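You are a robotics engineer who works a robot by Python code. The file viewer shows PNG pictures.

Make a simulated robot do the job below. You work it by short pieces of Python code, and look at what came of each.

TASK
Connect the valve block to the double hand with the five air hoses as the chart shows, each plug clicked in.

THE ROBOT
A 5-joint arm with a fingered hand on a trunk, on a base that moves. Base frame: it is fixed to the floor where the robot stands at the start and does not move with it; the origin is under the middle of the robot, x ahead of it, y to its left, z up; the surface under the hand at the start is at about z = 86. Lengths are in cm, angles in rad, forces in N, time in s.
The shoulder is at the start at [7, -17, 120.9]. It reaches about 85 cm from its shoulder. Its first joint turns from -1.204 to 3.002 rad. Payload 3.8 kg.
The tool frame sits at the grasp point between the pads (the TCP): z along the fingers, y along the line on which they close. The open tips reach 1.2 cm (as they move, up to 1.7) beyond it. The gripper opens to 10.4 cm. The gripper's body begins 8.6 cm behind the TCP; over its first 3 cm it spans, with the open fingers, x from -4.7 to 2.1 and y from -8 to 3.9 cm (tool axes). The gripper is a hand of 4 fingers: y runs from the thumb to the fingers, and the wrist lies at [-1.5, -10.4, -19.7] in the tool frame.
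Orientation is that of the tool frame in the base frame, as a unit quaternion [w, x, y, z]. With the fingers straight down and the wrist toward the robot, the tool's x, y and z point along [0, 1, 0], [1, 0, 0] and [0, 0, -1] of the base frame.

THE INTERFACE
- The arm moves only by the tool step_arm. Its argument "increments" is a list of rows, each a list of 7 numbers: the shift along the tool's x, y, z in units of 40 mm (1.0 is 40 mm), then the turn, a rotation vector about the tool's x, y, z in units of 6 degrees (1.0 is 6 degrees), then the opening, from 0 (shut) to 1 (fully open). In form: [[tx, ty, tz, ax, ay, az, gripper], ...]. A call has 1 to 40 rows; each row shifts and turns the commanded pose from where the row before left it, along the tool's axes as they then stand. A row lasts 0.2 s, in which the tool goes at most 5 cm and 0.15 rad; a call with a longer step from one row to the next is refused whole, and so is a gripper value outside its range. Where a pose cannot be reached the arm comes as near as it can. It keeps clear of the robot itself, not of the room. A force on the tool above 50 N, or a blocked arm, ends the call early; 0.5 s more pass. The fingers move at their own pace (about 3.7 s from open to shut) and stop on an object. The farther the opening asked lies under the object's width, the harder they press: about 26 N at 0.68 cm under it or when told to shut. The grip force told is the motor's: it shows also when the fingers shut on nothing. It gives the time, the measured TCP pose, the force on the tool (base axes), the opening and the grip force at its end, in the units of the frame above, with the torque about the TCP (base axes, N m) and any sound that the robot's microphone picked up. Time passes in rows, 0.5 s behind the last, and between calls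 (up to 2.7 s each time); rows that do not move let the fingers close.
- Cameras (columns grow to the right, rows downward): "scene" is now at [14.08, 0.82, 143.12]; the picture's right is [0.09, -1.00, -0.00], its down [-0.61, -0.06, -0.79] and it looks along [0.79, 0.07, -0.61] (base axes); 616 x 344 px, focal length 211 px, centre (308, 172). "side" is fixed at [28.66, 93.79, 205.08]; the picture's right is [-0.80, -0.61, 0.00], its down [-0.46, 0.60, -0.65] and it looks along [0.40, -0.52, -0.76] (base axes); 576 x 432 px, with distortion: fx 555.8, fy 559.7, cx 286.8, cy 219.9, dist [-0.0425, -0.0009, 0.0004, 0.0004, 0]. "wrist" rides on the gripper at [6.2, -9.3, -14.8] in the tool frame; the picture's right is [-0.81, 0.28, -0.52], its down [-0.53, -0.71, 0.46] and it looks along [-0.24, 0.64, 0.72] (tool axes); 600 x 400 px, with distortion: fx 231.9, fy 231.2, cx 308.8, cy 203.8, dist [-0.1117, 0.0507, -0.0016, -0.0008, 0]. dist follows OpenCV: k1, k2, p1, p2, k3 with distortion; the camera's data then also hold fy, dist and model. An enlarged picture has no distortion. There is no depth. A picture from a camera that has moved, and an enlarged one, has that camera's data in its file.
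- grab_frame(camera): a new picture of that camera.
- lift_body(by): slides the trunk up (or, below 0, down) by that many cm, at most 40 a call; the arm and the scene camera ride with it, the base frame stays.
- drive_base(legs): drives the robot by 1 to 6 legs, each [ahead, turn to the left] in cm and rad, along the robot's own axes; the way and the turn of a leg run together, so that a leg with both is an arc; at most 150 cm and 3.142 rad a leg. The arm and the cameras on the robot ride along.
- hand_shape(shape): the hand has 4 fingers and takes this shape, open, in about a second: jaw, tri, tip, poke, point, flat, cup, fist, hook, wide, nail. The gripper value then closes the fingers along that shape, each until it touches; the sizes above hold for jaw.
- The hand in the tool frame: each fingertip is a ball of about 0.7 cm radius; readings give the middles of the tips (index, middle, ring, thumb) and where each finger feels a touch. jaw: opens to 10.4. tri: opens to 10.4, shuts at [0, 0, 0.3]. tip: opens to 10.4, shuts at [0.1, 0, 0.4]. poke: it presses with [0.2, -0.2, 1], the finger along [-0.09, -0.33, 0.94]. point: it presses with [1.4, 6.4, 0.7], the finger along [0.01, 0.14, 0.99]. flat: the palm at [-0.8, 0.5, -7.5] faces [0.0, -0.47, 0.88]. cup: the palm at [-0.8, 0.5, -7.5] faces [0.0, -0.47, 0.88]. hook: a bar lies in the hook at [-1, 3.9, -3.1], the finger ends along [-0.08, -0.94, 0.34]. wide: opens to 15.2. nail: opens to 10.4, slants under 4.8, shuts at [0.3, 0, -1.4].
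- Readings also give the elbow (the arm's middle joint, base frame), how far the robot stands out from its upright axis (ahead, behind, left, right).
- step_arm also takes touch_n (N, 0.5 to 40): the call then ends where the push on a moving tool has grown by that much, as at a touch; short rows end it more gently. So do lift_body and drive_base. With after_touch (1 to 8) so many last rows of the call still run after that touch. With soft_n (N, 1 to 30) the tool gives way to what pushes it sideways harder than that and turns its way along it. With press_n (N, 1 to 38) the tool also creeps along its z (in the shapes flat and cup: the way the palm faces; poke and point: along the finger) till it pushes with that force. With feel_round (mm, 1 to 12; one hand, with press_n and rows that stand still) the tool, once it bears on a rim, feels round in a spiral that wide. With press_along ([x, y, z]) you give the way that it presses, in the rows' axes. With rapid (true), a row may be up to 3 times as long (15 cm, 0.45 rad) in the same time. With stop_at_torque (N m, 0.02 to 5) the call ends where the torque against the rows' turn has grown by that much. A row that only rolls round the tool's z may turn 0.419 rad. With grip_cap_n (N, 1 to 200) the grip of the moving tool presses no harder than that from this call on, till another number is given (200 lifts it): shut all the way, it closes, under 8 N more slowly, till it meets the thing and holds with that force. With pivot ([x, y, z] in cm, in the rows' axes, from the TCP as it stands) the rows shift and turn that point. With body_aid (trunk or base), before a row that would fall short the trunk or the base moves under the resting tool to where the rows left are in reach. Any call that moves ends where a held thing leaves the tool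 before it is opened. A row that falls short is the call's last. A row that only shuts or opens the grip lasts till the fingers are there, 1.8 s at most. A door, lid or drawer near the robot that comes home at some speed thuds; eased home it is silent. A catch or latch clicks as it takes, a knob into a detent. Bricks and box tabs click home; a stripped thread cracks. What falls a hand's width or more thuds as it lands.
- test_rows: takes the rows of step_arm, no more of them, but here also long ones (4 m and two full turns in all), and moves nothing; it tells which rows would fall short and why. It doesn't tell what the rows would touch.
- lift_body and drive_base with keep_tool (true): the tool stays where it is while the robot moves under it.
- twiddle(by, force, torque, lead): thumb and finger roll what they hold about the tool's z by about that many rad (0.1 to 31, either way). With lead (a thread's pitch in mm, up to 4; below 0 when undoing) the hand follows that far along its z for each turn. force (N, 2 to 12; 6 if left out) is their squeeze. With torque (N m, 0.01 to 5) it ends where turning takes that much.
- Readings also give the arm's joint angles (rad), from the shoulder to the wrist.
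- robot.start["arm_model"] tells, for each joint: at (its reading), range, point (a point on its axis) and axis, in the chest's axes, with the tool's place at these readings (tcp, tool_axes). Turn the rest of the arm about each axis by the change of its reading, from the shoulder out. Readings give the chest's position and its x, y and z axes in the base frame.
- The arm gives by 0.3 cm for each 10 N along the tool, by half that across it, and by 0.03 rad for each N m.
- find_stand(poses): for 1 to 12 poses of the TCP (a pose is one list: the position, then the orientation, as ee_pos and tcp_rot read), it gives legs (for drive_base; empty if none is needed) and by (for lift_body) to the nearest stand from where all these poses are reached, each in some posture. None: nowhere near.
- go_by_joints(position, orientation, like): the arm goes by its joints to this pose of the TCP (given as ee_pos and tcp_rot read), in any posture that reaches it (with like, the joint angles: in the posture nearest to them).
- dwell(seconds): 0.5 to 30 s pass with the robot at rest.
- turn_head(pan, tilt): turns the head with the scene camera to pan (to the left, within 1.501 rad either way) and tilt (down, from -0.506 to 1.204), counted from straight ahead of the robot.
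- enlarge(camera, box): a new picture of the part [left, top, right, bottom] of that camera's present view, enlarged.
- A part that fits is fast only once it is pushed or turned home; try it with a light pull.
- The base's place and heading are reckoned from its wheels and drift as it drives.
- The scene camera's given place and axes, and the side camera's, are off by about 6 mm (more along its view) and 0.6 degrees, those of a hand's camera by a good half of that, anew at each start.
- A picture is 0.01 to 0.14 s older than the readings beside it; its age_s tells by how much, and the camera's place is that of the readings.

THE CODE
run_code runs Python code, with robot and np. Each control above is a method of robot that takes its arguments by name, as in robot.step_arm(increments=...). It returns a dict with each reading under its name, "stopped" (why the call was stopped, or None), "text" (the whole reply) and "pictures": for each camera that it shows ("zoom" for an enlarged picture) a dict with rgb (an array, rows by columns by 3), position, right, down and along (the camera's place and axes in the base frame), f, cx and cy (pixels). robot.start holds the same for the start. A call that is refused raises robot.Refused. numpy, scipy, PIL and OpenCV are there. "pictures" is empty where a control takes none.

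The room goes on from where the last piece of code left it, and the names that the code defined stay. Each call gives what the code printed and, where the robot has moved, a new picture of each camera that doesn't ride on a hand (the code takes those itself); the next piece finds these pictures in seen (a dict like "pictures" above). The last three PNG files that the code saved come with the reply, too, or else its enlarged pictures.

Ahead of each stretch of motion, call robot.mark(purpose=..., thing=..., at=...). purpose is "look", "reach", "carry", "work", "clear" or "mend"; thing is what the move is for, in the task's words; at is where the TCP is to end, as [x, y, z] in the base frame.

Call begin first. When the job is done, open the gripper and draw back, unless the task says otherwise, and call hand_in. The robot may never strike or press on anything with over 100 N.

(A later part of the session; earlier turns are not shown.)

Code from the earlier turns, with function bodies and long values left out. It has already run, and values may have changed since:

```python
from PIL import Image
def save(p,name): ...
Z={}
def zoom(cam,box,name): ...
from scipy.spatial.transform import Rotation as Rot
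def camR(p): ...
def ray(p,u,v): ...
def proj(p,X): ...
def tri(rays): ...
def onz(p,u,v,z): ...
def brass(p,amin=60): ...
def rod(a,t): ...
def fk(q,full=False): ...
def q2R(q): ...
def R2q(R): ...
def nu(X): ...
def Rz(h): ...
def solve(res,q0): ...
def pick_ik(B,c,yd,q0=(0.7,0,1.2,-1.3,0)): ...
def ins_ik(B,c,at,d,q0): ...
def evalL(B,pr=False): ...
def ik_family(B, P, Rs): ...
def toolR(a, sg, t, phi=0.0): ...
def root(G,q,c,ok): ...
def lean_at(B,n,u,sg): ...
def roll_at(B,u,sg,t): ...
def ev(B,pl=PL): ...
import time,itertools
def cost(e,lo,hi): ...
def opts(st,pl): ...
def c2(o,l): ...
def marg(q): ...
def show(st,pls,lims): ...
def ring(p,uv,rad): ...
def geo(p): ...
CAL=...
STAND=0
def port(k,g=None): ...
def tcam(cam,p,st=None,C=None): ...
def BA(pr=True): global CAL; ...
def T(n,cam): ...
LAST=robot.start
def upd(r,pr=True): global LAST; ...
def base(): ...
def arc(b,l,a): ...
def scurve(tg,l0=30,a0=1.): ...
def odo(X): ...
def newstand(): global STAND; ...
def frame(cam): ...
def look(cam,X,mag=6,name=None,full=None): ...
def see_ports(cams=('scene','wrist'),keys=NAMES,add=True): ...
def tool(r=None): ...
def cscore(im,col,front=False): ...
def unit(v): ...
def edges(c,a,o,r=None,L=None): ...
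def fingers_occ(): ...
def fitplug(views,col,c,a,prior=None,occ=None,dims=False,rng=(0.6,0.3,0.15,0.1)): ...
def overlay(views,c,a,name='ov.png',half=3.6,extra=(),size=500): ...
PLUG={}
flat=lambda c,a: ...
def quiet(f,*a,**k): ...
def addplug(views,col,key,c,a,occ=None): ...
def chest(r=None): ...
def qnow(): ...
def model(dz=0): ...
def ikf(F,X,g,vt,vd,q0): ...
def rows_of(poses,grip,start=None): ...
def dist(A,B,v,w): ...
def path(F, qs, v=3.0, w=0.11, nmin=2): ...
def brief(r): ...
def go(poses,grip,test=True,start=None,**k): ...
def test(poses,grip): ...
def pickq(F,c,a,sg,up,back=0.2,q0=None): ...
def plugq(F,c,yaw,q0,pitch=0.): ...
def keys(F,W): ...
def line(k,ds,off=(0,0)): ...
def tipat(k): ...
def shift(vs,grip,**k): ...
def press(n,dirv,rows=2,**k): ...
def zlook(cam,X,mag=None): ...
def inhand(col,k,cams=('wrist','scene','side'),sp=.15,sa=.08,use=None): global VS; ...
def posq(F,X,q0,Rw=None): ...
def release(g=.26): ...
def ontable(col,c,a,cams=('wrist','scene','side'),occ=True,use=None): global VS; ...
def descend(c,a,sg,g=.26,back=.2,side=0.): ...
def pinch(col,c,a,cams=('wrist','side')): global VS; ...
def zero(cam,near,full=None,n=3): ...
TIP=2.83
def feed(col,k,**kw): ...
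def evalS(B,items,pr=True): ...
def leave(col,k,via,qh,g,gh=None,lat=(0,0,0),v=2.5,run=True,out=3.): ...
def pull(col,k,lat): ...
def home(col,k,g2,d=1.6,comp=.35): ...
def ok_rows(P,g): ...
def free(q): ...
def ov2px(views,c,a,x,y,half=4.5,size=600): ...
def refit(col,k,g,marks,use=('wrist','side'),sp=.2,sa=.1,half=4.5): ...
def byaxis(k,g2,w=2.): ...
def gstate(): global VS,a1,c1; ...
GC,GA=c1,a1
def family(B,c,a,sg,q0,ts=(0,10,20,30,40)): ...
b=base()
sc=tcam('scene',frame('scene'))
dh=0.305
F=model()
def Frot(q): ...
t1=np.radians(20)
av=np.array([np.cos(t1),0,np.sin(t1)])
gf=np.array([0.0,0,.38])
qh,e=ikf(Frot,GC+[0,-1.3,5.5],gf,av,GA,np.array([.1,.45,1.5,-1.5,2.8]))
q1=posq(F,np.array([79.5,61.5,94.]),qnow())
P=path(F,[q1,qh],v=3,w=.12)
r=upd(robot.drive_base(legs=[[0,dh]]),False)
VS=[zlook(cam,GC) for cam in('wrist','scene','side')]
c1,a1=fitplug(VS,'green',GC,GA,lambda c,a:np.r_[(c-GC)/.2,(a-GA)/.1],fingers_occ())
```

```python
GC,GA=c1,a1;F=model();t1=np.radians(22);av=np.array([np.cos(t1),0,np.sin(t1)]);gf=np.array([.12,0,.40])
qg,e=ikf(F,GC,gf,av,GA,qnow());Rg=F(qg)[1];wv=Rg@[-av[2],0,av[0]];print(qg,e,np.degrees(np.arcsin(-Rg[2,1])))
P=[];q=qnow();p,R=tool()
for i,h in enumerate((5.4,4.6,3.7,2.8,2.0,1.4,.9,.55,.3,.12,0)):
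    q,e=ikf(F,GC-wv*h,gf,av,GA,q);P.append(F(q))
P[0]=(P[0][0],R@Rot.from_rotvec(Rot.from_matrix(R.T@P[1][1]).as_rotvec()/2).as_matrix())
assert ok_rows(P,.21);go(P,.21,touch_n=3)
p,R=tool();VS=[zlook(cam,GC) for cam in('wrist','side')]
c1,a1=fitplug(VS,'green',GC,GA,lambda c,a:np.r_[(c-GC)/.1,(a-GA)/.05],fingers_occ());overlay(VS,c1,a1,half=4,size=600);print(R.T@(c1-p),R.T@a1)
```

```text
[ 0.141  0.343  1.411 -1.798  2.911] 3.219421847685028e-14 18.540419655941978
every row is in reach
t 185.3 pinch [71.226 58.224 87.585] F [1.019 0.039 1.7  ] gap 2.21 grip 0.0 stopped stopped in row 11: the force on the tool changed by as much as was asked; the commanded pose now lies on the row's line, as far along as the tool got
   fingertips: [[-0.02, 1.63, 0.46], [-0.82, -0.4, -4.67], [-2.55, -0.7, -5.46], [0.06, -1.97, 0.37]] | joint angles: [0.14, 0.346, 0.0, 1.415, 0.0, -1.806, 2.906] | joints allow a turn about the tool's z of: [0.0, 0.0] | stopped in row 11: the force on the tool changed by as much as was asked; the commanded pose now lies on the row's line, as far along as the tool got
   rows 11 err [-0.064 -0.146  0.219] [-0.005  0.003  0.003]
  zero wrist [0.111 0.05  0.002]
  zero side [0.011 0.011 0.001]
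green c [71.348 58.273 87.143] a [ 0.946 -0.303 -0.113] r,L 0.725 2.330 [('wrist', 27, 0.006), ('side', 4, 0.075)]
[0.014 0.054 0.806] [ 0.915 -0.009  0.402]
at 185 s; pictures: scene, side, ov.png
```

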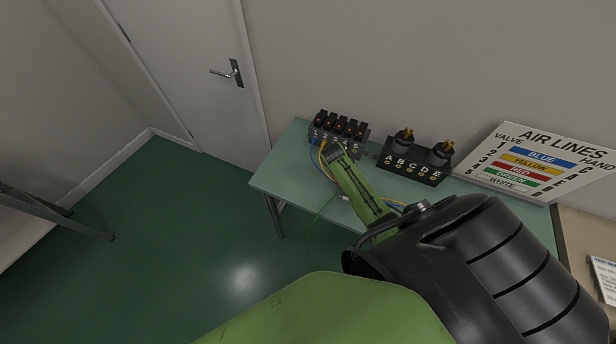

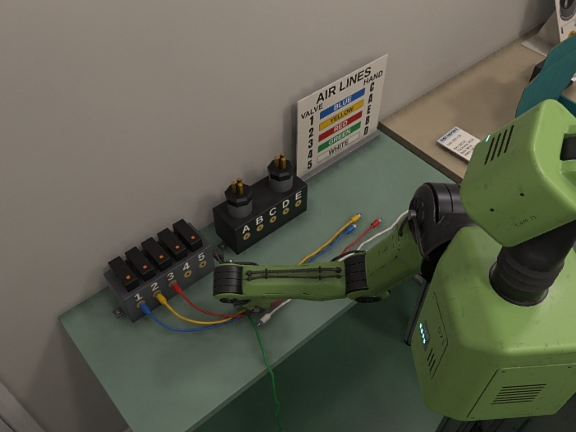

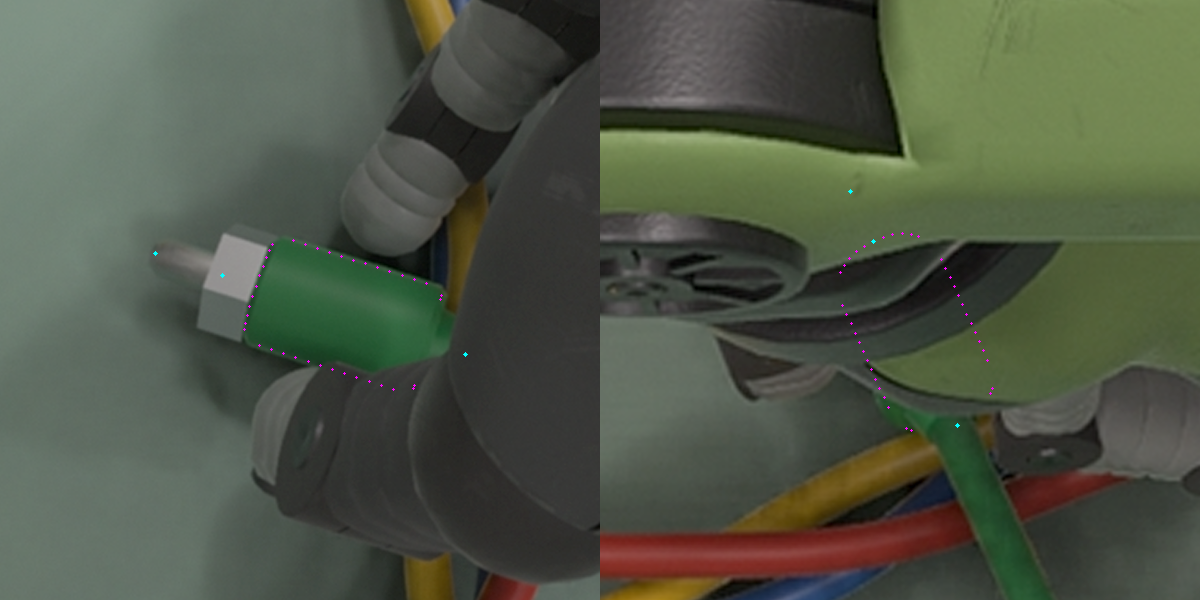

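```python
GC=(GC+c1)/2;F=model();P=[];q=qnow()
for t,h in((19.5,.4),(17,.3),(16,.2),(16,.1),(16,0),(16,-.06)):
    t1=np.radians(t);av=np.array([np.cos(t1),0,np.sin(t1)]);q,e=ikf(F,GC+[0,0,h],gf,av,GA,q);P.append(F(q))
go(P,.21,touch_n=4)
p,R=tool();VS=[zlook(cam,GC) for cam in('wrist','side')]
c1,a1=fitplug(VS[:1],'green',GC,GA,lambda c,a:np.r_[(c-GC)/.1,(a-GA)/.05],fingers_occ());overlay(VS,c1,a1,half=4,size=600);print(R.T@(c1-p),R.T@a1)
```

```text
t 187.1 pinch [71.255 58.377 87.153] F [ 0.07  -0.292  1.5  ] gap 2.33 grip 0.1 stopped None
   fingertips: [[0.0, 1.79, 0.34], [-0.82, -0.4, -4.67], [-2.55, -0.7, -5.46], [0.06, -1.97, 0.37]] | touch: [[-0.52, 1.79, 1.08], -, -, -] | joint angles: [0.246, 0.337, 0.0, 1.258, 0.0, -1.874, 2.789] | joints allow a turn about the tool's z of: [0.0, 0.0]
   rows 6 err [-0.028  0.043 -0.065] [ 0.005 -0.002 -0.001]
  zero wrist [ 0.111  0.04  -0.006]
  zero side [0.004 0.003 0.001]
green c [71.265 57.988 87.716] a [ 0.941 -0.329 -0.086] r,L 0.725 2.330 [('wrist', 14, 0.008)]
[ 0.308  0.241 -0.236] [0.962 0.006 0.274]
at 188 s; pictures: scene, side, ov.png
```

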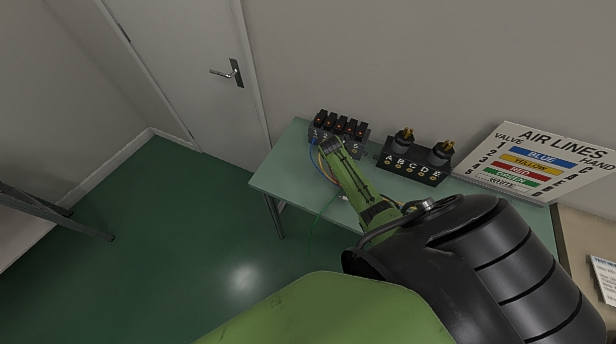

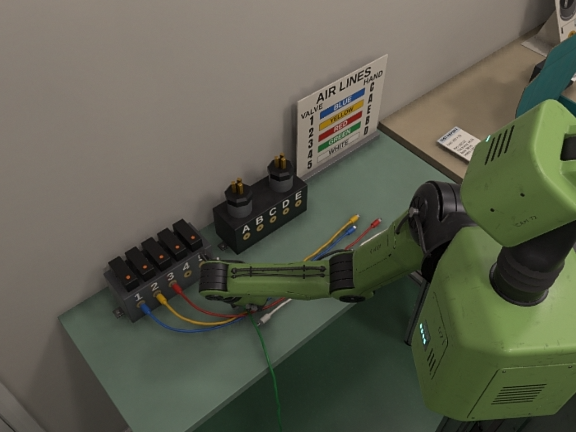

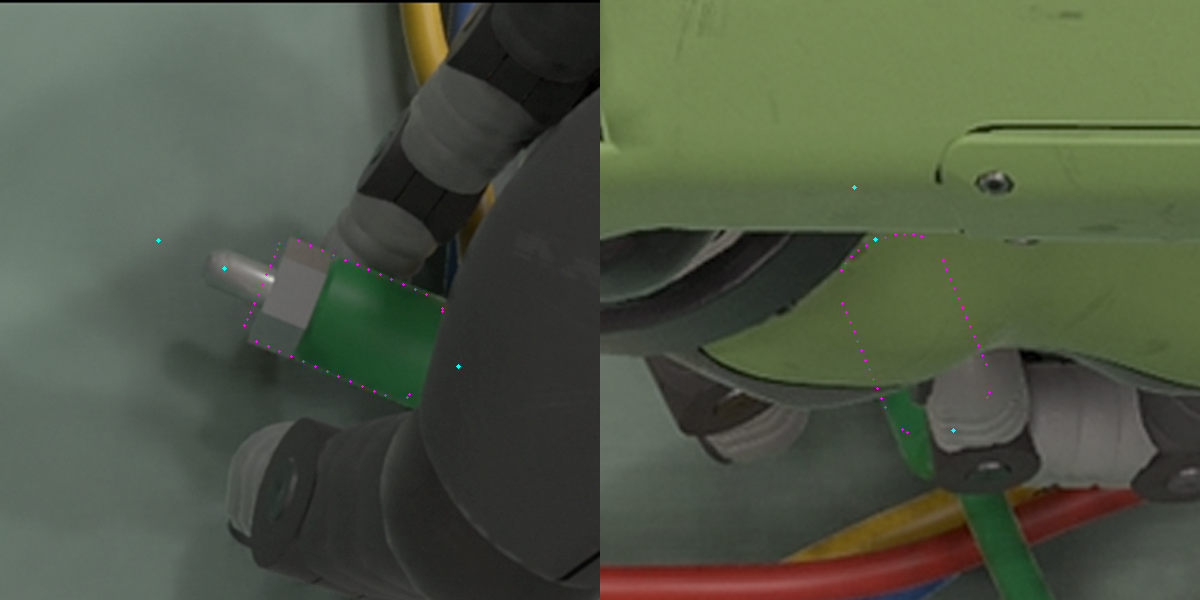

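```python
c0=c1-a1*.75;VS=[zlook(cam,c0) for cam in('wrist','scene','side')]
c2,a2=fitplug(VS,'green',c0,a1,lambda c,a:np.r_[(c-c0)/.4,(a-a1)/.15],fingers_occ());overlay(VS,c2,a2,half=4,size=600);print(R.T@(c2-p),R.T@a2)
```

```text
zero wrist [ 0.107  0.033 -0.001]
  zero scene [ 0.019 -0.014  0.019]
  zero side [0.004 0.004 0.002]
green c [70.56  58.202 87.755] a [ 0.942 -0.328 -0.068] r,L 0.725 2.330 [('wrist', 23, 0.004), ('scene', 0, None), ('side', 8, 0.009)]
[-0.406  0.272 -0.422] [0.966 0.001 0.258]
at 188 s; pictures: ov.png
```

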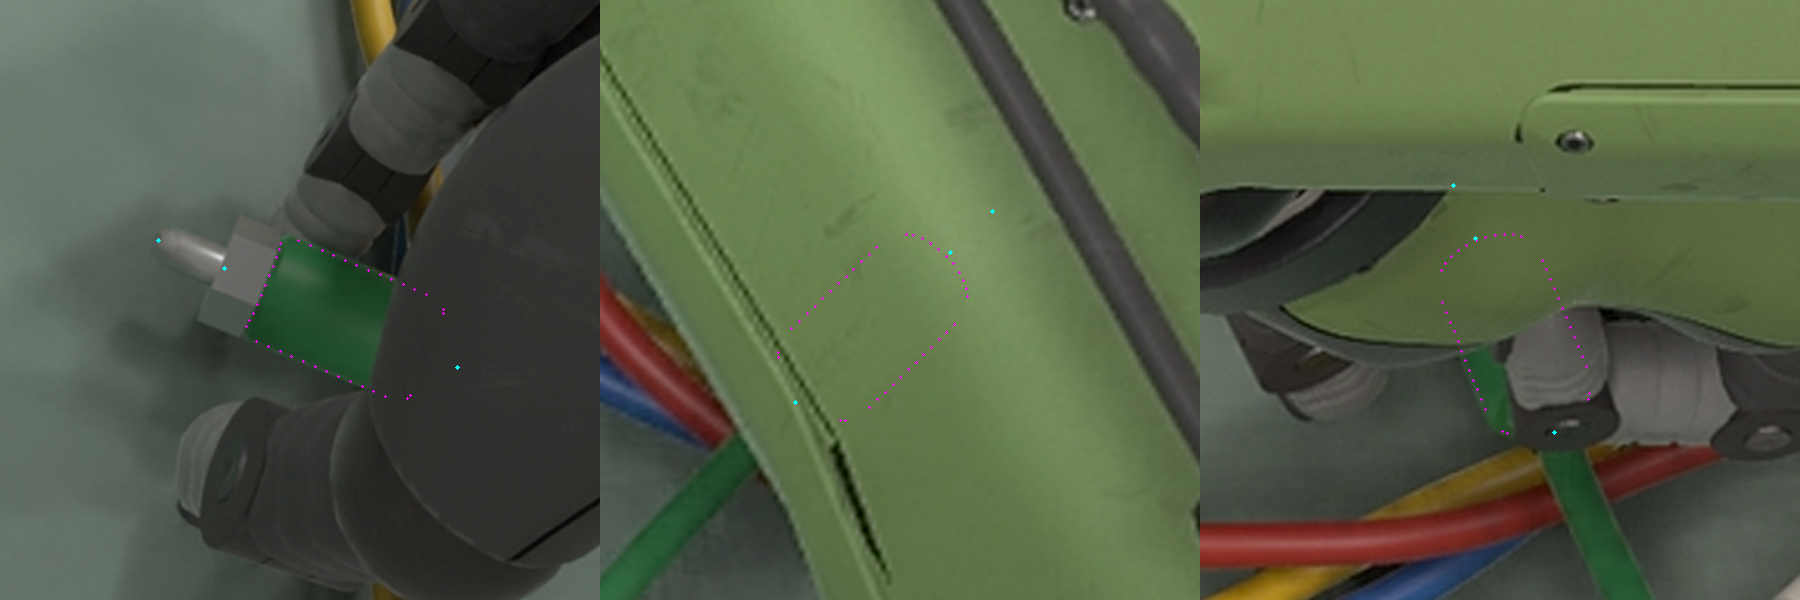

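```python
mv=R@[-.5,.22,-.55];shift([mv*.4,mv*.8,mv],.21)
p,R=tool();VS=[zlook(cam,c2) for cam in('wrist','side')]
c1,a1=fitplug(VS,'green',c2,a2,lambda c,a:np.r_[(c-c2)/.3,(a-a2)/.1],fingers_occ());g=R.T@(c1-p);print(g,R.T@a1);overlay(VS,c1,a1,half=4,size=600)
if abs(g[0]-.1)<.4 and abs(g[1])<.4 and -.3<g[2]<.5:
    Image.open('ov.png').save('ov1.png');gc,ga=pinch('green',c1,a1)
```

```text
t 188.8 pinch [70.524 58.385 87.503] F [-0.801 -0.089 -0.5  ] gap 2.17 grip 0.1 stopped None
   fingertips: [[0.0, 1.79, 0.34], [-0.82, -0.4, -4.67], [-2.55, -0.7, -5.46], [0.06, -1.97, 0.37]] | joint angles: [0.223, 0.333, 0.0, 1.306, 0.0, -1.899, 2.798] | joints allow a turn about the tool's z of: [0.0, 0.0]
   rows 3 err [-0.069  0.093 -0.042] [-0.002 -0.002 -0.   ]
  zero wrist [ 0.141 -0.002  0.051]
  zero side [0.003 0.004 0.001]
green c [70.53  58.193 87.752] a [ 0.948 -0.313 -0.05 ] r,L 0.725 2.330 [('wrist', 30, 0.003), ('side', 5, 0.015)]
[0.174 0.126 0.09 ] [ 0.969 -0.018  0.246]
t 190.3 pinch [70.516 58.373 87.493] F [-0.63   0.055 -0.7  ] gap 0.74 grip 26.3 stopped None
   mean force: [0.01, -0.11, 0.01] | fingertips: [[0.11, 1.01, 0.46], [-0.82, -0.3, -5.39], [-2.54, -0.76, -6.3], [0.0, -1.18, 0.15]] | touch: [[0.08, 0.63, 0.17], -, -, [0.02, -0.74, 0.25]] | joint angles: [0.223, 0.333, 0.0, 1.306, 0.0, -1.899, 2.796] | joints allow a turn about the tool's z of: [0.0, 0.0]
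  zero wrist [0.139 0.001 0.046]
  zero side [0.003 0.004 0.   ]
green c [70.5   58.277 87.76 ] a [ 0.964 -0.26  -0.057] r,L 0.725 2.330 [('wrist', 25, 0.003), ('side', 5, 0.054)]
in tool [0.121 0.041 0.077] [ 0.963 -0.071  0.261]
at 191 s; pictures: scene, side, ov1.png, ov.png
```

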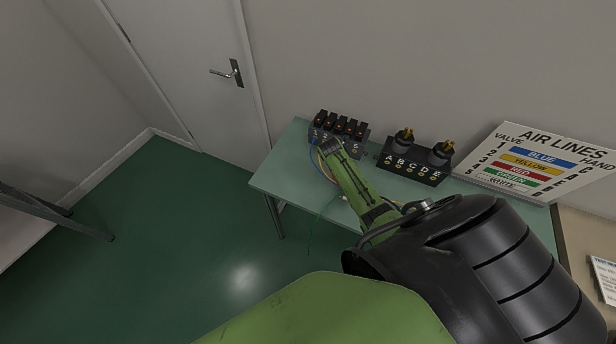

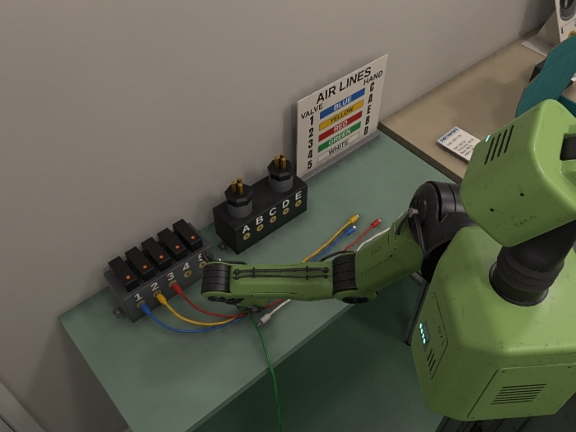

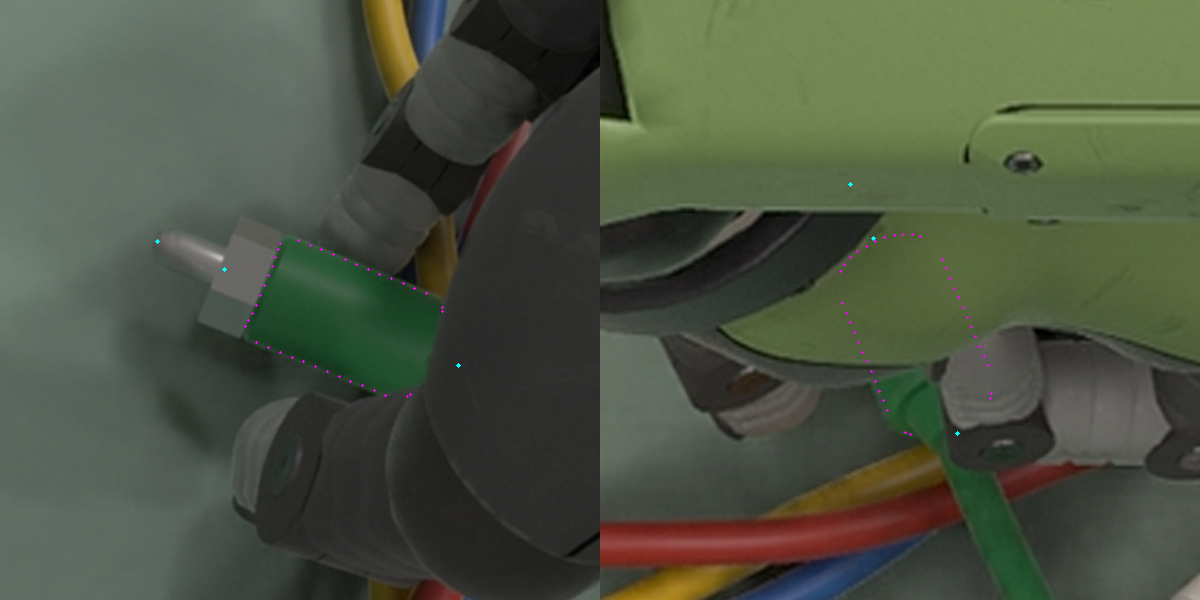

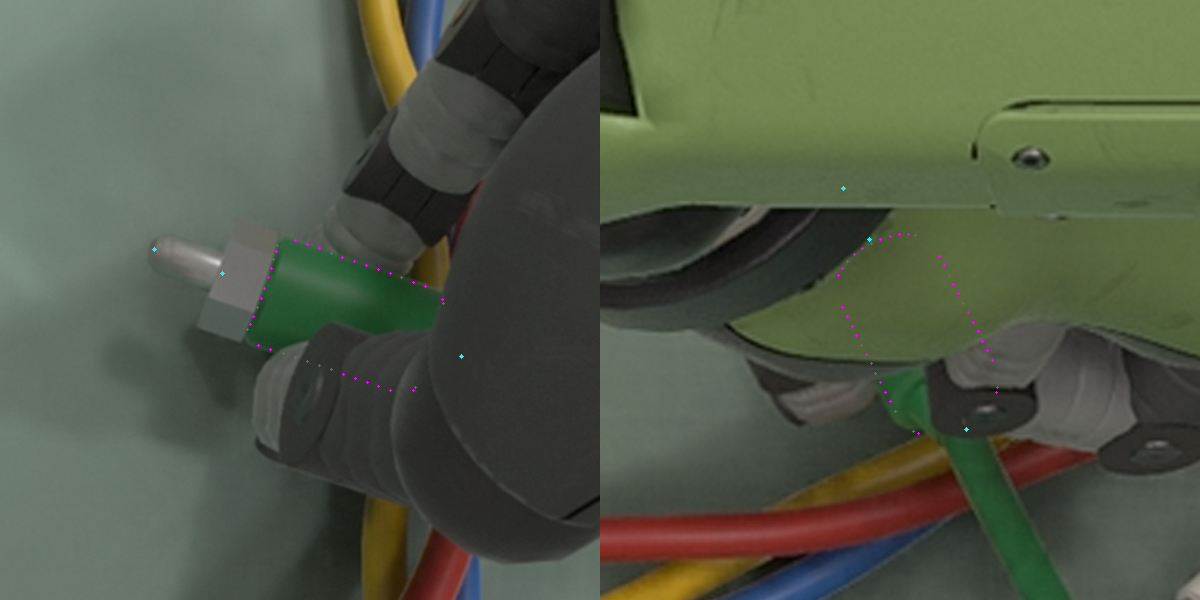

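```python
F=model();qs=keys(F,[((73,60,90.8),-11),(port('4')-[TIP+1.8,0,0],0)])
P=path(F,qs,v=1.6,w=.1);assert ok_rows(P,0)
robot.mark(purpose='carry',thing='green air hose plug to valve port 4',at=odo(P[-1][0]))
go(P+[P[-1]],0.)
g2=inhand('green','4')
```

```text
[ 0.229  0.362  1.401 -1.888  2.751] roll 16
[ 0.445  0.381  1.096 -1.659  2.509] roll 21
every row is in reach
t 193.6 pinch [80.52  65.1   91.383] F [-0.482  0.296 -0.4  ] gap 0.73 grip 26.0 stopped None
   fingertips: [[0.11, 1.01, 0.46], [-0.83, -0.16, -5.95], [-2.54, -0.44, -6.6], [0.03, -1.15, 0.3]] | touch: [[0.1, 0.75, 0.26], -, -, [-0.04, -0.65, 0.08]] | joint angles: [0.449, 0.38, 0.0, 1.093, 0.0, -1.656, 2.512] | joints allow a turn about the tool's z of: [0.0, 0.0]
   rows 12 err [ 0.144 -0.042  0.111] [ 0.001 -0.002 -0.001]
red c [83.092 69.433 91.516] a [1.    0.026 0.   ] r,L 0.725 2.330 [('wrist', 39, 0.003)]
  zero wrist [ 0.001 -0.029  0.001]
  zero scene [ 0.015 -0.012  0.016]
  zero side [0.003 0.002 0.   ]
green c [80.508 64.998 91.643] a [1.    0.006 0.026] r,L 0.725 2.330 [('wrist', 24, 0.006), ('scene', 0, None), ('side', 17, 0.059)]
in tool [0.112 0.005 0.077] [ 0.967 -0.086  0.241] was [0.121 0.041 0.077] [ 0.963 -0.071  0.261] 
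 tip-port [-1.664  0.01   0.197]
at 196 s; pictures: scene, side, ov.png
```

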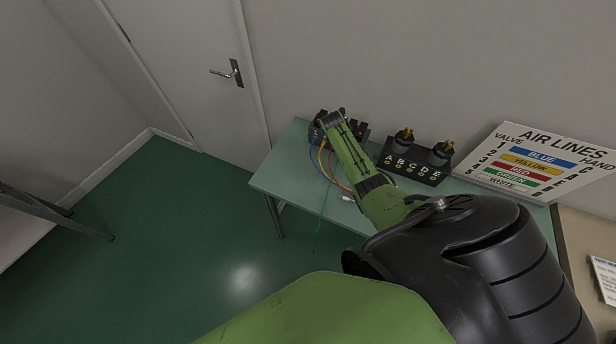

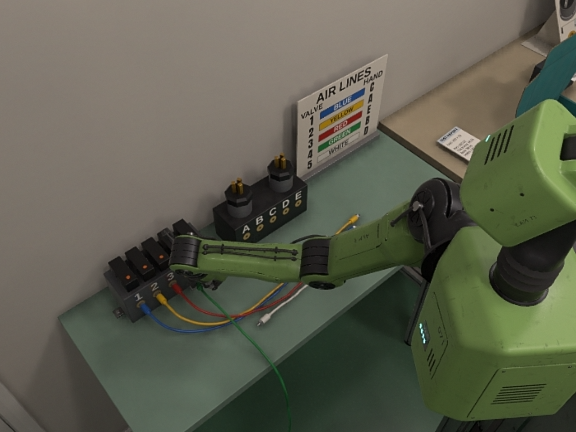

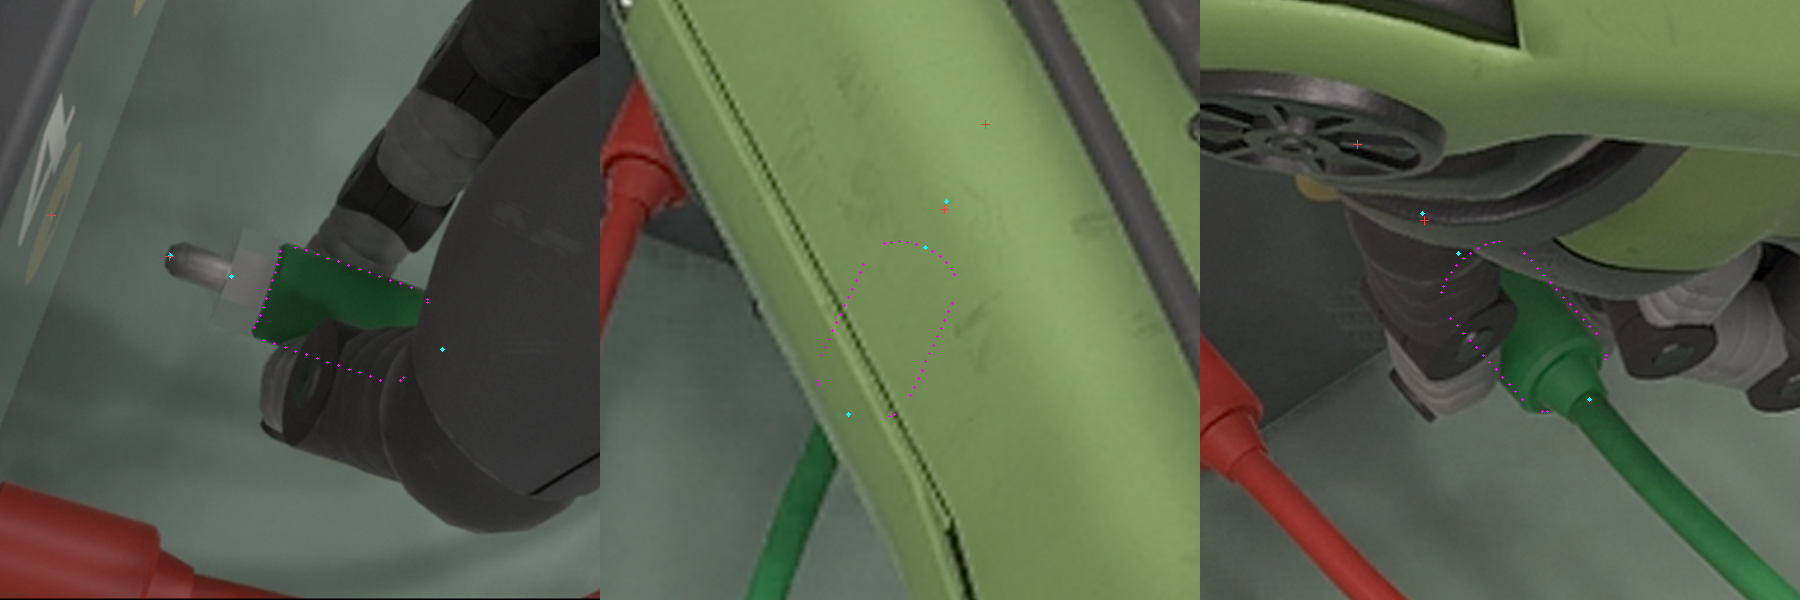

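```python
gc,ga=g2;p,R=tool();gc=gc+R.T@[0,0,-.07];ga=unit(ga+R.T@[0,0,-.012])
g2=feed('green','4',cams=('wrist','side'))
```

```text
t 197.9 pinch [82.654 65.188 91.27 ] F [-0.191  0.366 -0.3  ] gap 0.01 grip 9.7 stopped stopped in row 11: the held thing left the tool; the commanded pose is now the measured one
   fingertips: [[0.02, 0.65, 0.44], [-0.94, -0.39, -4.9], [-2.57, -0.75, -5.71], [-0.13, -0.7, 0.24]] | joint angles: [0.536, 0.394, 0.0, 0.937, 0.0, -1.6, 2.478] | joints allow a turn about the tool's z of: [0.0, 0.0] | stopped in row 11: the held thing left the tool; the commanded pose is now the measured one
   rows 12 err [-0.376  0.084 -0.06 ] [-0.003  0.001 -0.004]
tip by arm [ 0.473  0.071 -0.064]
red c [83.092 69.387 91.516] a [1.    0.031 0.   ] r,L 0.724 2.330 [('wrist', 39, 0.008)]
  zero wrist [0.011 0.016 0.002]
  zero side [0.003 0.001 0.001]
green c [82.643 65.087 91.461] a [ 1.    -0.004 -0.001] r,L 0.725 2.330 [('wrist', 0, None), ('side', 0, None)]
in tool [0.096 0.03  0.141] [ 0.964 -0.082  0.252] was [0.096 0.03  0.141] [ 0.964 -0.082  0.252] 
 tip-port [ 0.473  0.071 -0.064]
at 199 s; pictures: scene, side, ov.png
```

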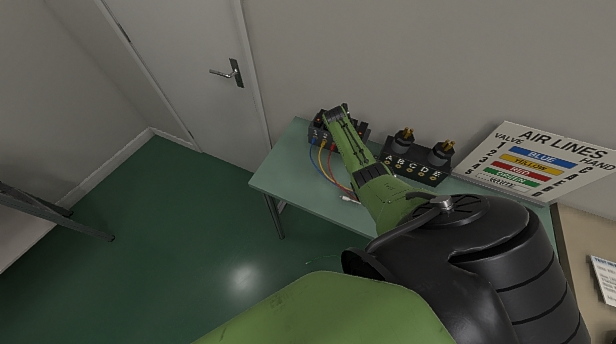

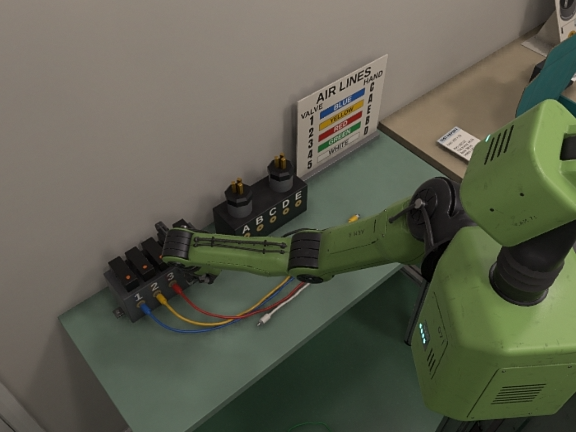

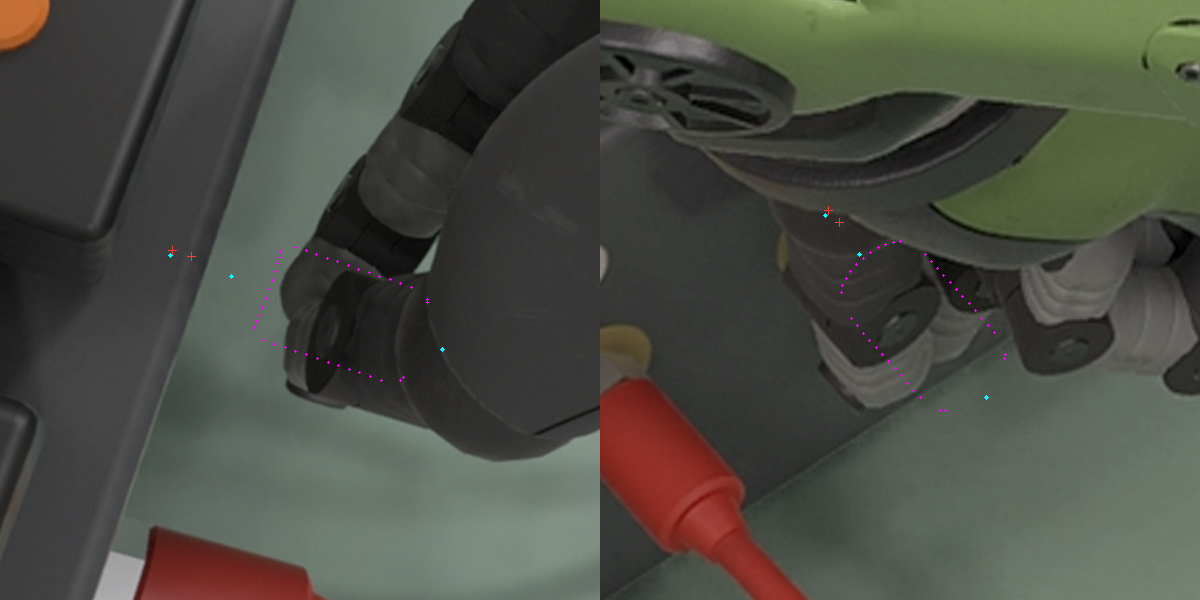

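```python
zoom('scene',[265,225,368,283],'f1');zoom('side',[230,330,400,432],'f2');save(frame('wrist'),'w.png')
sc=tcam('scene',frame('scene'));print(onz(sc,307,262,.7),onz(sc,340,255,.3));sd=tcam('side',frame('side'));print(onz(sd,310,425,.3),onz(sd,290,431,.3),onz(sd,330,431,.3));print(base())
```

```text
f1 5.93 times; it has an f, cx and cy of its own (344, 616, 3) 1253.1 257.6 -314.3
f2 3.36 times; it has an f, cx and cy of its own (435, 576, 3) 1869.8 192.4 -320.3
[51.353 66.513  0.7  ] [65.775 46.818  0.3  ]
[60.941 42.06   0.3  ] [64.059 49.156  0.3  ] [54.5   37.938  0.3  ]
[15.271 48.804  0.933]
at 202 s; pictures: f1.png, f2.png, w.png
```

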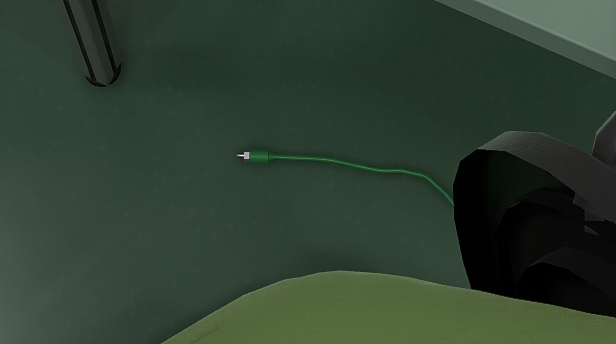

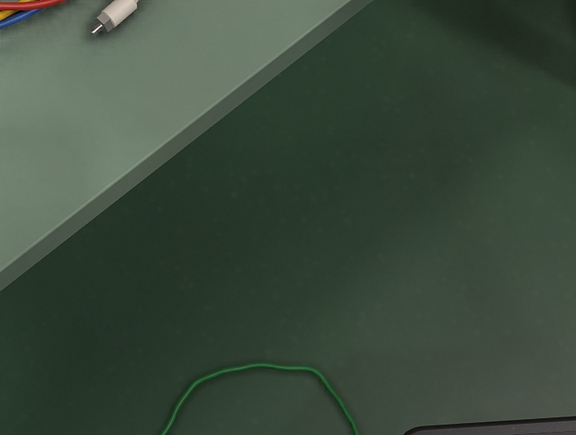

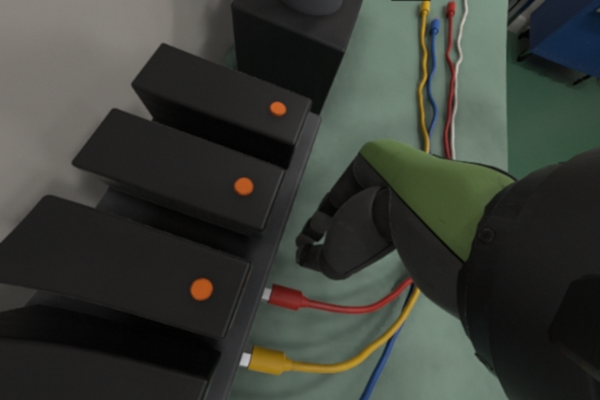

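```python
v=Z['f1'];v['cam']='scene';v['st']=STAND;t=tcam('scene',v);A=onz(t,237,155.5,.72);B_=onz(t,274,157,.72);a0=unit(A-B_);c0=B_+a0*1.75;print(A,B_,np.linalg.norm(A-B_))
FC,FA=fitplug([v],'green',c0,a0,lambda c,a:[(c[2]-.72)/.02,a[2]/.005],rng=(.3,.15))
b=base()
for d in(0,-8,-14,-20,-26):
  for dh in(0,.12,.24):
    bb=arc(b,d,dh);o=[]
    for z in(56,63):
        q,e,R=pick_ik((*bb,z),FC+[0,0,.5],np.cross([0,0,-1.],FA),(0,.2,1.6,-.9,.5));el=Rz(bb[2])@fk(q,True)[2][2]+[bb[0],bb[1],z]
        o.append('%s e%.2f lean %.0f elbow z %.0f'%(q.round(2),e,np.degrees(np.arcsin((R.T@FA)[2])),el[2]))
    print(d,dh,bb.round(2),' | '.join(o))
overlay([v],FC,FA);
```

```text
[57.252 71.241  0.72 ] [59.004 67.04   0.72 ] 4.551788548580903
green c [58.307 68.692  0.72 ] a [-0.381  0.925  0.   ] r,L 0.725 2.330 [('scene', 39, 0.007)]
0 0 [15.27 48.8   0.93] [-0.27  0.21  1.83 -0.88  0.77] e0.00 lean 16 elbow z 23 | [-0.23  0.18  1.54 -0.62  0.75] e0.00 lean 17 elbow z 30
0 0.12 [15.27 48.8   1.05] [-0.38  0.36  1.86 -0.82  1.02] e0.00 lean 18 elbow z 25 | [-0.32  0.29  1.56 -0.54  0.98] e0.00 lean 20 elbow z 31
0 0.24 [15.27 48.8   1.17] [-0.57  0.56  1.76 -0.37  1.5 ] e0.17 lean 35 elbow z 30 | [-0.45  0.41  1.5  -0.28  1.29] e0.00 lean 30 elbow z 34
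-8 0 [10.51 42.38  0.93] [-0.03  0.17  1.62 -0.91  0.7 ] e0.00 lean 15 elbow z 22 | [ 0.01  0.15  1.31 -0.64  0.69] e0.00 lean 17 elbow z 29
-8 0.12 [10.91 42.11  1.05] [-0.12  0.29  1.67 -0.91  0.88] e0.00 lean 15 elbow z 23 | [-0.08  0.25  1.37 -0.62  0.87] e0.00 lean 18 elbow z 30
-8 0.24 [11.32 41.87  1.17] [-0.23  0.42  1.72 -0.9   1.09] e0.00 lean 15 elbow z 25 | [-0.19  0.36  1.41 -0.57  1.09] e0.00 lean 20 elbow z 31
-14 0 [ 6.94 37.55  0.93] [ 0.15  0.15  1.4  -0.87  0.66] e0.00 lean 16 elbow z 23 | [ 0.21  0.13  1.07 -0.59  0.66] e0.00 lean 17 elbow z 31
-14 0.12 [ 7.63 37.08  1.05] [ 0.07  0.26  1.48 -0.9   0.82] e0.00 lean 14 elbow z 23 | [ 0.11  0.22  1.16 -0.61  0.81] e0.00 lean 17 elbow z 30
-14 0.24 [ 8.36 36.67  1.17] [-0.03  0.37  1.55 -0.93  0.98] e0.00 lean 13 elbow z 24 | [ 0.01  0.32  1.23 -0.61  0.99] e0.00 lean 17 elbow z 31
-20 0 [ 3.37 32.73  0.93] [ 0.35  0.13  1.13 -0.79  0.64] e0.00 lean 16 elbow z 25 | [ 0.45  0.11  0.69 -0.45  0.63] e0.00 lean 17 elbow z 34
-20 0.12 [ 4.36 32.06  1.05] [ 0.26  0.23  1.23 -0.84  0.77] e0.00 lean 15 elbow z 25 | [ 0.34  0.2   0.85 -0.52  0.76] e0.00 lean 17 elbow z 33
-20 0.24 [ 5.4  31.46  1.17] [ 0.17  0.33  1.32 -0.89  0.91] e0.00 lean 13 elbow z 25 | [ 0.23  0.29  0.97 -0.56  0.91] e0.00 lean 17 elbow z 32
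-26 0 [-0.2  27.91  0.93] [ 0.6   0.11  0.71 -0.61  0.61] e0.00 lean 17 elbow z 30 | [ 0.73  0.1   0.19 -0.19  0.62] e2.30 lean 19 elbow z 40
-26 0.12 [ 1.09 27.03  1.05] [ 0.49  0.21  0.88 -0.71  0.72] e0.00 lean 16 elbow z 28 | [ 0.71  0.18  0.19 -0.2   0.7 ] e0.81 lean 18 elbow z 40
-26 0.24 [ 2.44 26.26  1.17] [ 0.38  0.3   1.02 -0.78  0.84] e0.00 lean 14 elbow z 27 | [ 0.53  0.27  0.48 -0.36  0.82] e0.00 lean 17 elbow z 36
at 202 s; pictures: ov.png
```

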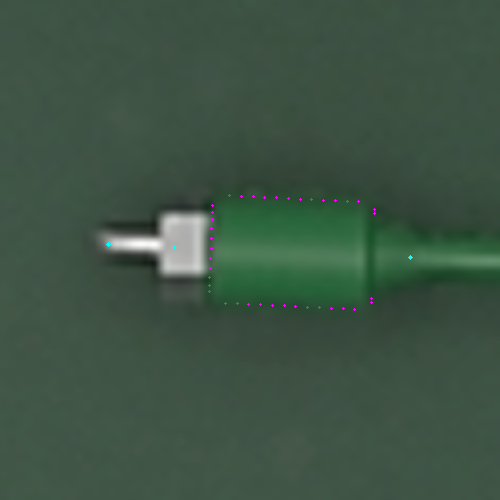

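```python
robot.mark(purpose='mend',thing='fetch the green air hose from the floor',at=odo(FC))
F=model();p,R=tool();q1=posq(F,np.array([76,63,96.]),qnow())
qh,e=pickq(F,np.array([53,64,96.]),FA,1,0,0,q0=np.array([-.45,.25,1.9,-.9,.8]));print(qh,e)
P=path(F,[q1,qh],v=3,w=.12);assert ok_rows(P,.26);go(P,[0,0]+[.26]*(len(P)-2))
w=frame('wrist');Image.fromarray((255*(w['rgb']/255.)**.6).astype('uint8')).resize((1200,800),Image.BICUBIC).save('w.png')
v=look('scene',[52,55,0],4,'f1');zoom('side',[230,330,400,432],'f2');
```

```text
[-0.509  0.284  2.266 -1.074  0.87 ] 3.393827939345054e-14
every row is in reach
t 206.9 pinch [53.169 63.87  95.932] F [0.513 0.432 0.4  ] gap 2.72 grip 0.1 stopped None
   fingertips: [[0.01, 2.29, 0.54], [-0.96, -0.39, -4.71], [-2.5, -0.69, -5.54], [0.02, -2.23, 0.26]] | joint angles: [-0.515, 0.29, 0.0, 2.264, 0.0, -1.061, 0.88] | joints allow a turn about the tool's z of: [0.0, 0.0]
   rows 23 err [ 0.169 -0.131 -0.069] [ 0.002 -0.    -0.001]
f2 3.36 times; it has an f, cx and cy of its own (435, 576, 3) 1869.8 192.4 -320.3
at 208 s; pictures: scene, side, w.png, f1.png, f2.png
```

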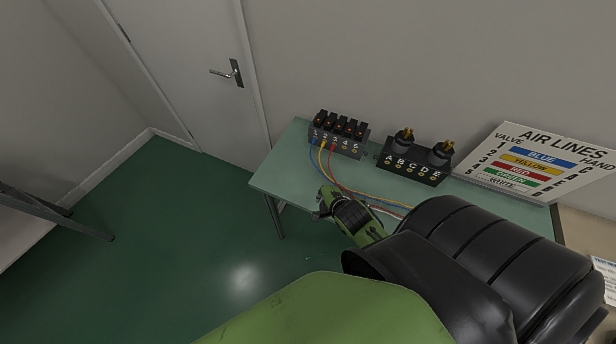

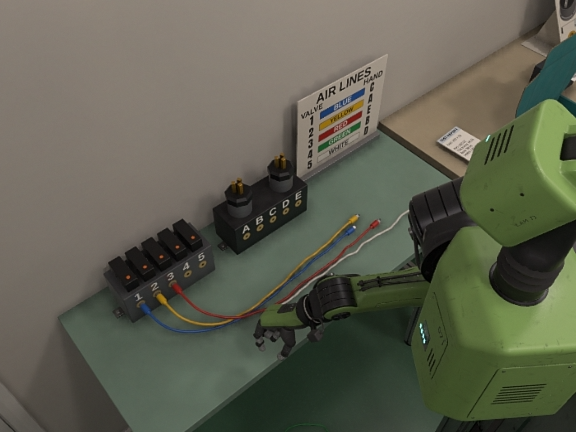

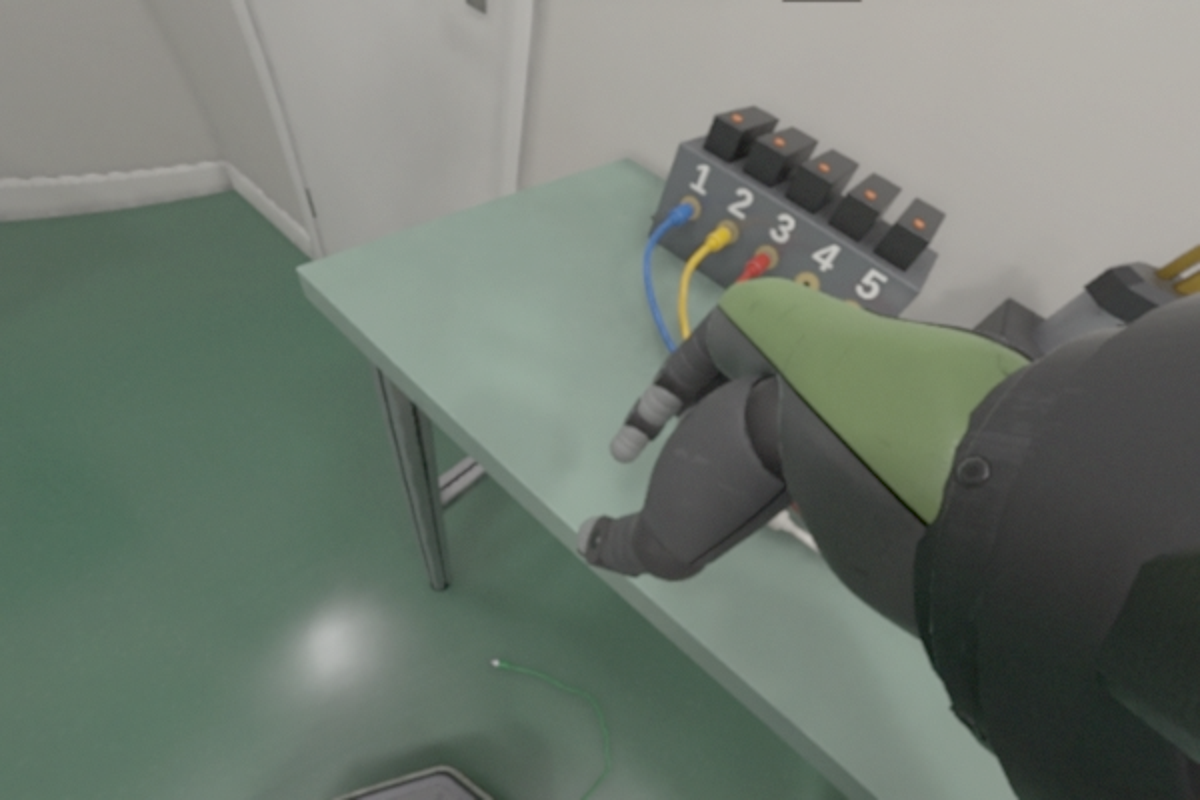

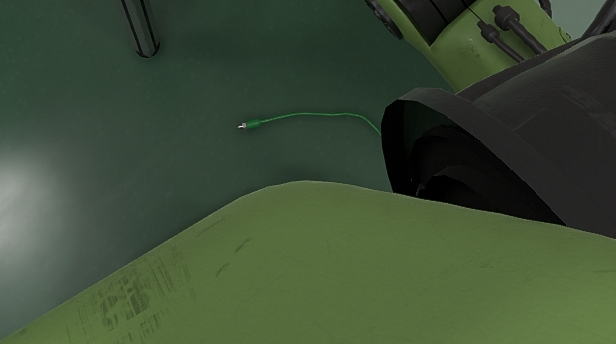

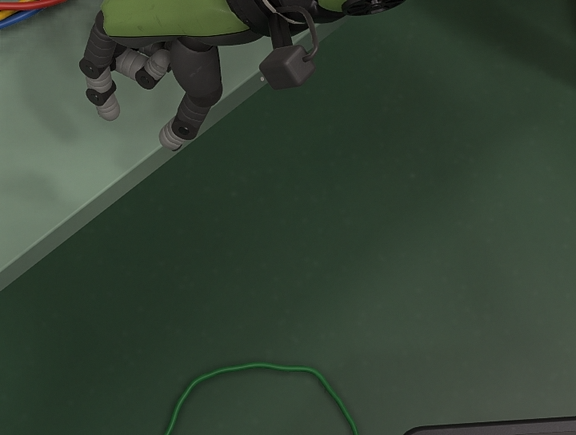

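```python
r=upd(robot.drive_base(legs=[[-12,0.0]]),False);brief(r);newstand()
see_ports(('scene','wrist'),keys='45ABCDE');BA(False);print(base())
p,R=tool();box=np.array(list(itertools.product((-4.7,2.4),(-6.8,4.5),(-12.9,1))))@R.T+p;print('max n',box[:,0].max());assert box[:,0].max()<54.5
r=upd(robot.lift_body(by=-40),False);brief(r)
save(frame('wrist'),'w0.png')
r=upd(robot.lift_body(by=-39),False);brief(r);print(LAST['elbow'])
w=frame('wrist');Image.fromarray((255*(w['rgb']/255.)**.6).astype('uint8')).resize((1200,800),Image.BICUBIC).save('w.png')
v=look('scene',[52,55,0],2.5,'f1')
```

```text
t 212.0 pinch [45.891 54.381 95.942] F [-0.362  0.222 -0.3  ] gap 2.72 grip 0.1 stopped None
   fingertips: [[0.01, 2.29, 0.54], [-0.96, -0.39, -4.71], [-2.5, -0.69, -5.54], [0.02, -2.23, 0.26]] | joint angles: [-0.515, 0.288, 0.0, 2.264, 0.0, -1.061, 0.878]
scene [('4', [0.03, 0.15]), ('5', [0.03, 0.15]), ('A', [0.04, 0.13]), ('B', [0.06, 0.13]), ('C', [0.07, 0.13]), ('D', [0.07, 0.12]), ('E', [0.08, 0.11])]
wrist [('4', [-0.01, 0.18]), ('5', [-0.01, 0.16]), ('A', [0.02, 0.11])]
[ 8.216 39.399  0.927]
max n 53.41968912330268
t 217.2 pinch [45.868 54.358 55.862] F [ 0.853  0.305 -0.1  ] gap 2.72 grip 0.1 stopped None
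   fingertips: [[0.01, 2.29, 0.54], [-0.96, -0.39, -4.71], [-2.5, -0.69, -5.54], [0.02, -2.23, 0.26]] | joint angles: [-0.513, 0.291, 0.0, 2.267, 0.0, -1.066, 0.881]
t 222.6 pinch [45.957 54.504 17.062] F [-0.172 -0.143 -0.1  ] gap 2.72 grip 0.0 stopped None
   fingertips: [[0.01, 2.29, 0.54], [-0.96, -0.39, -4.71], [-2.5, -0.69, -5.54], [0.02, -2.23, 0.26]] | joint angles: [-0.513, 0.288, 0.0, 2.264, 0.0, -1.063, 0.88]
[29.57, 12.07, 34.45]
at 223 s; pictures: scene, side, w0.png, w.png, f1.png
```

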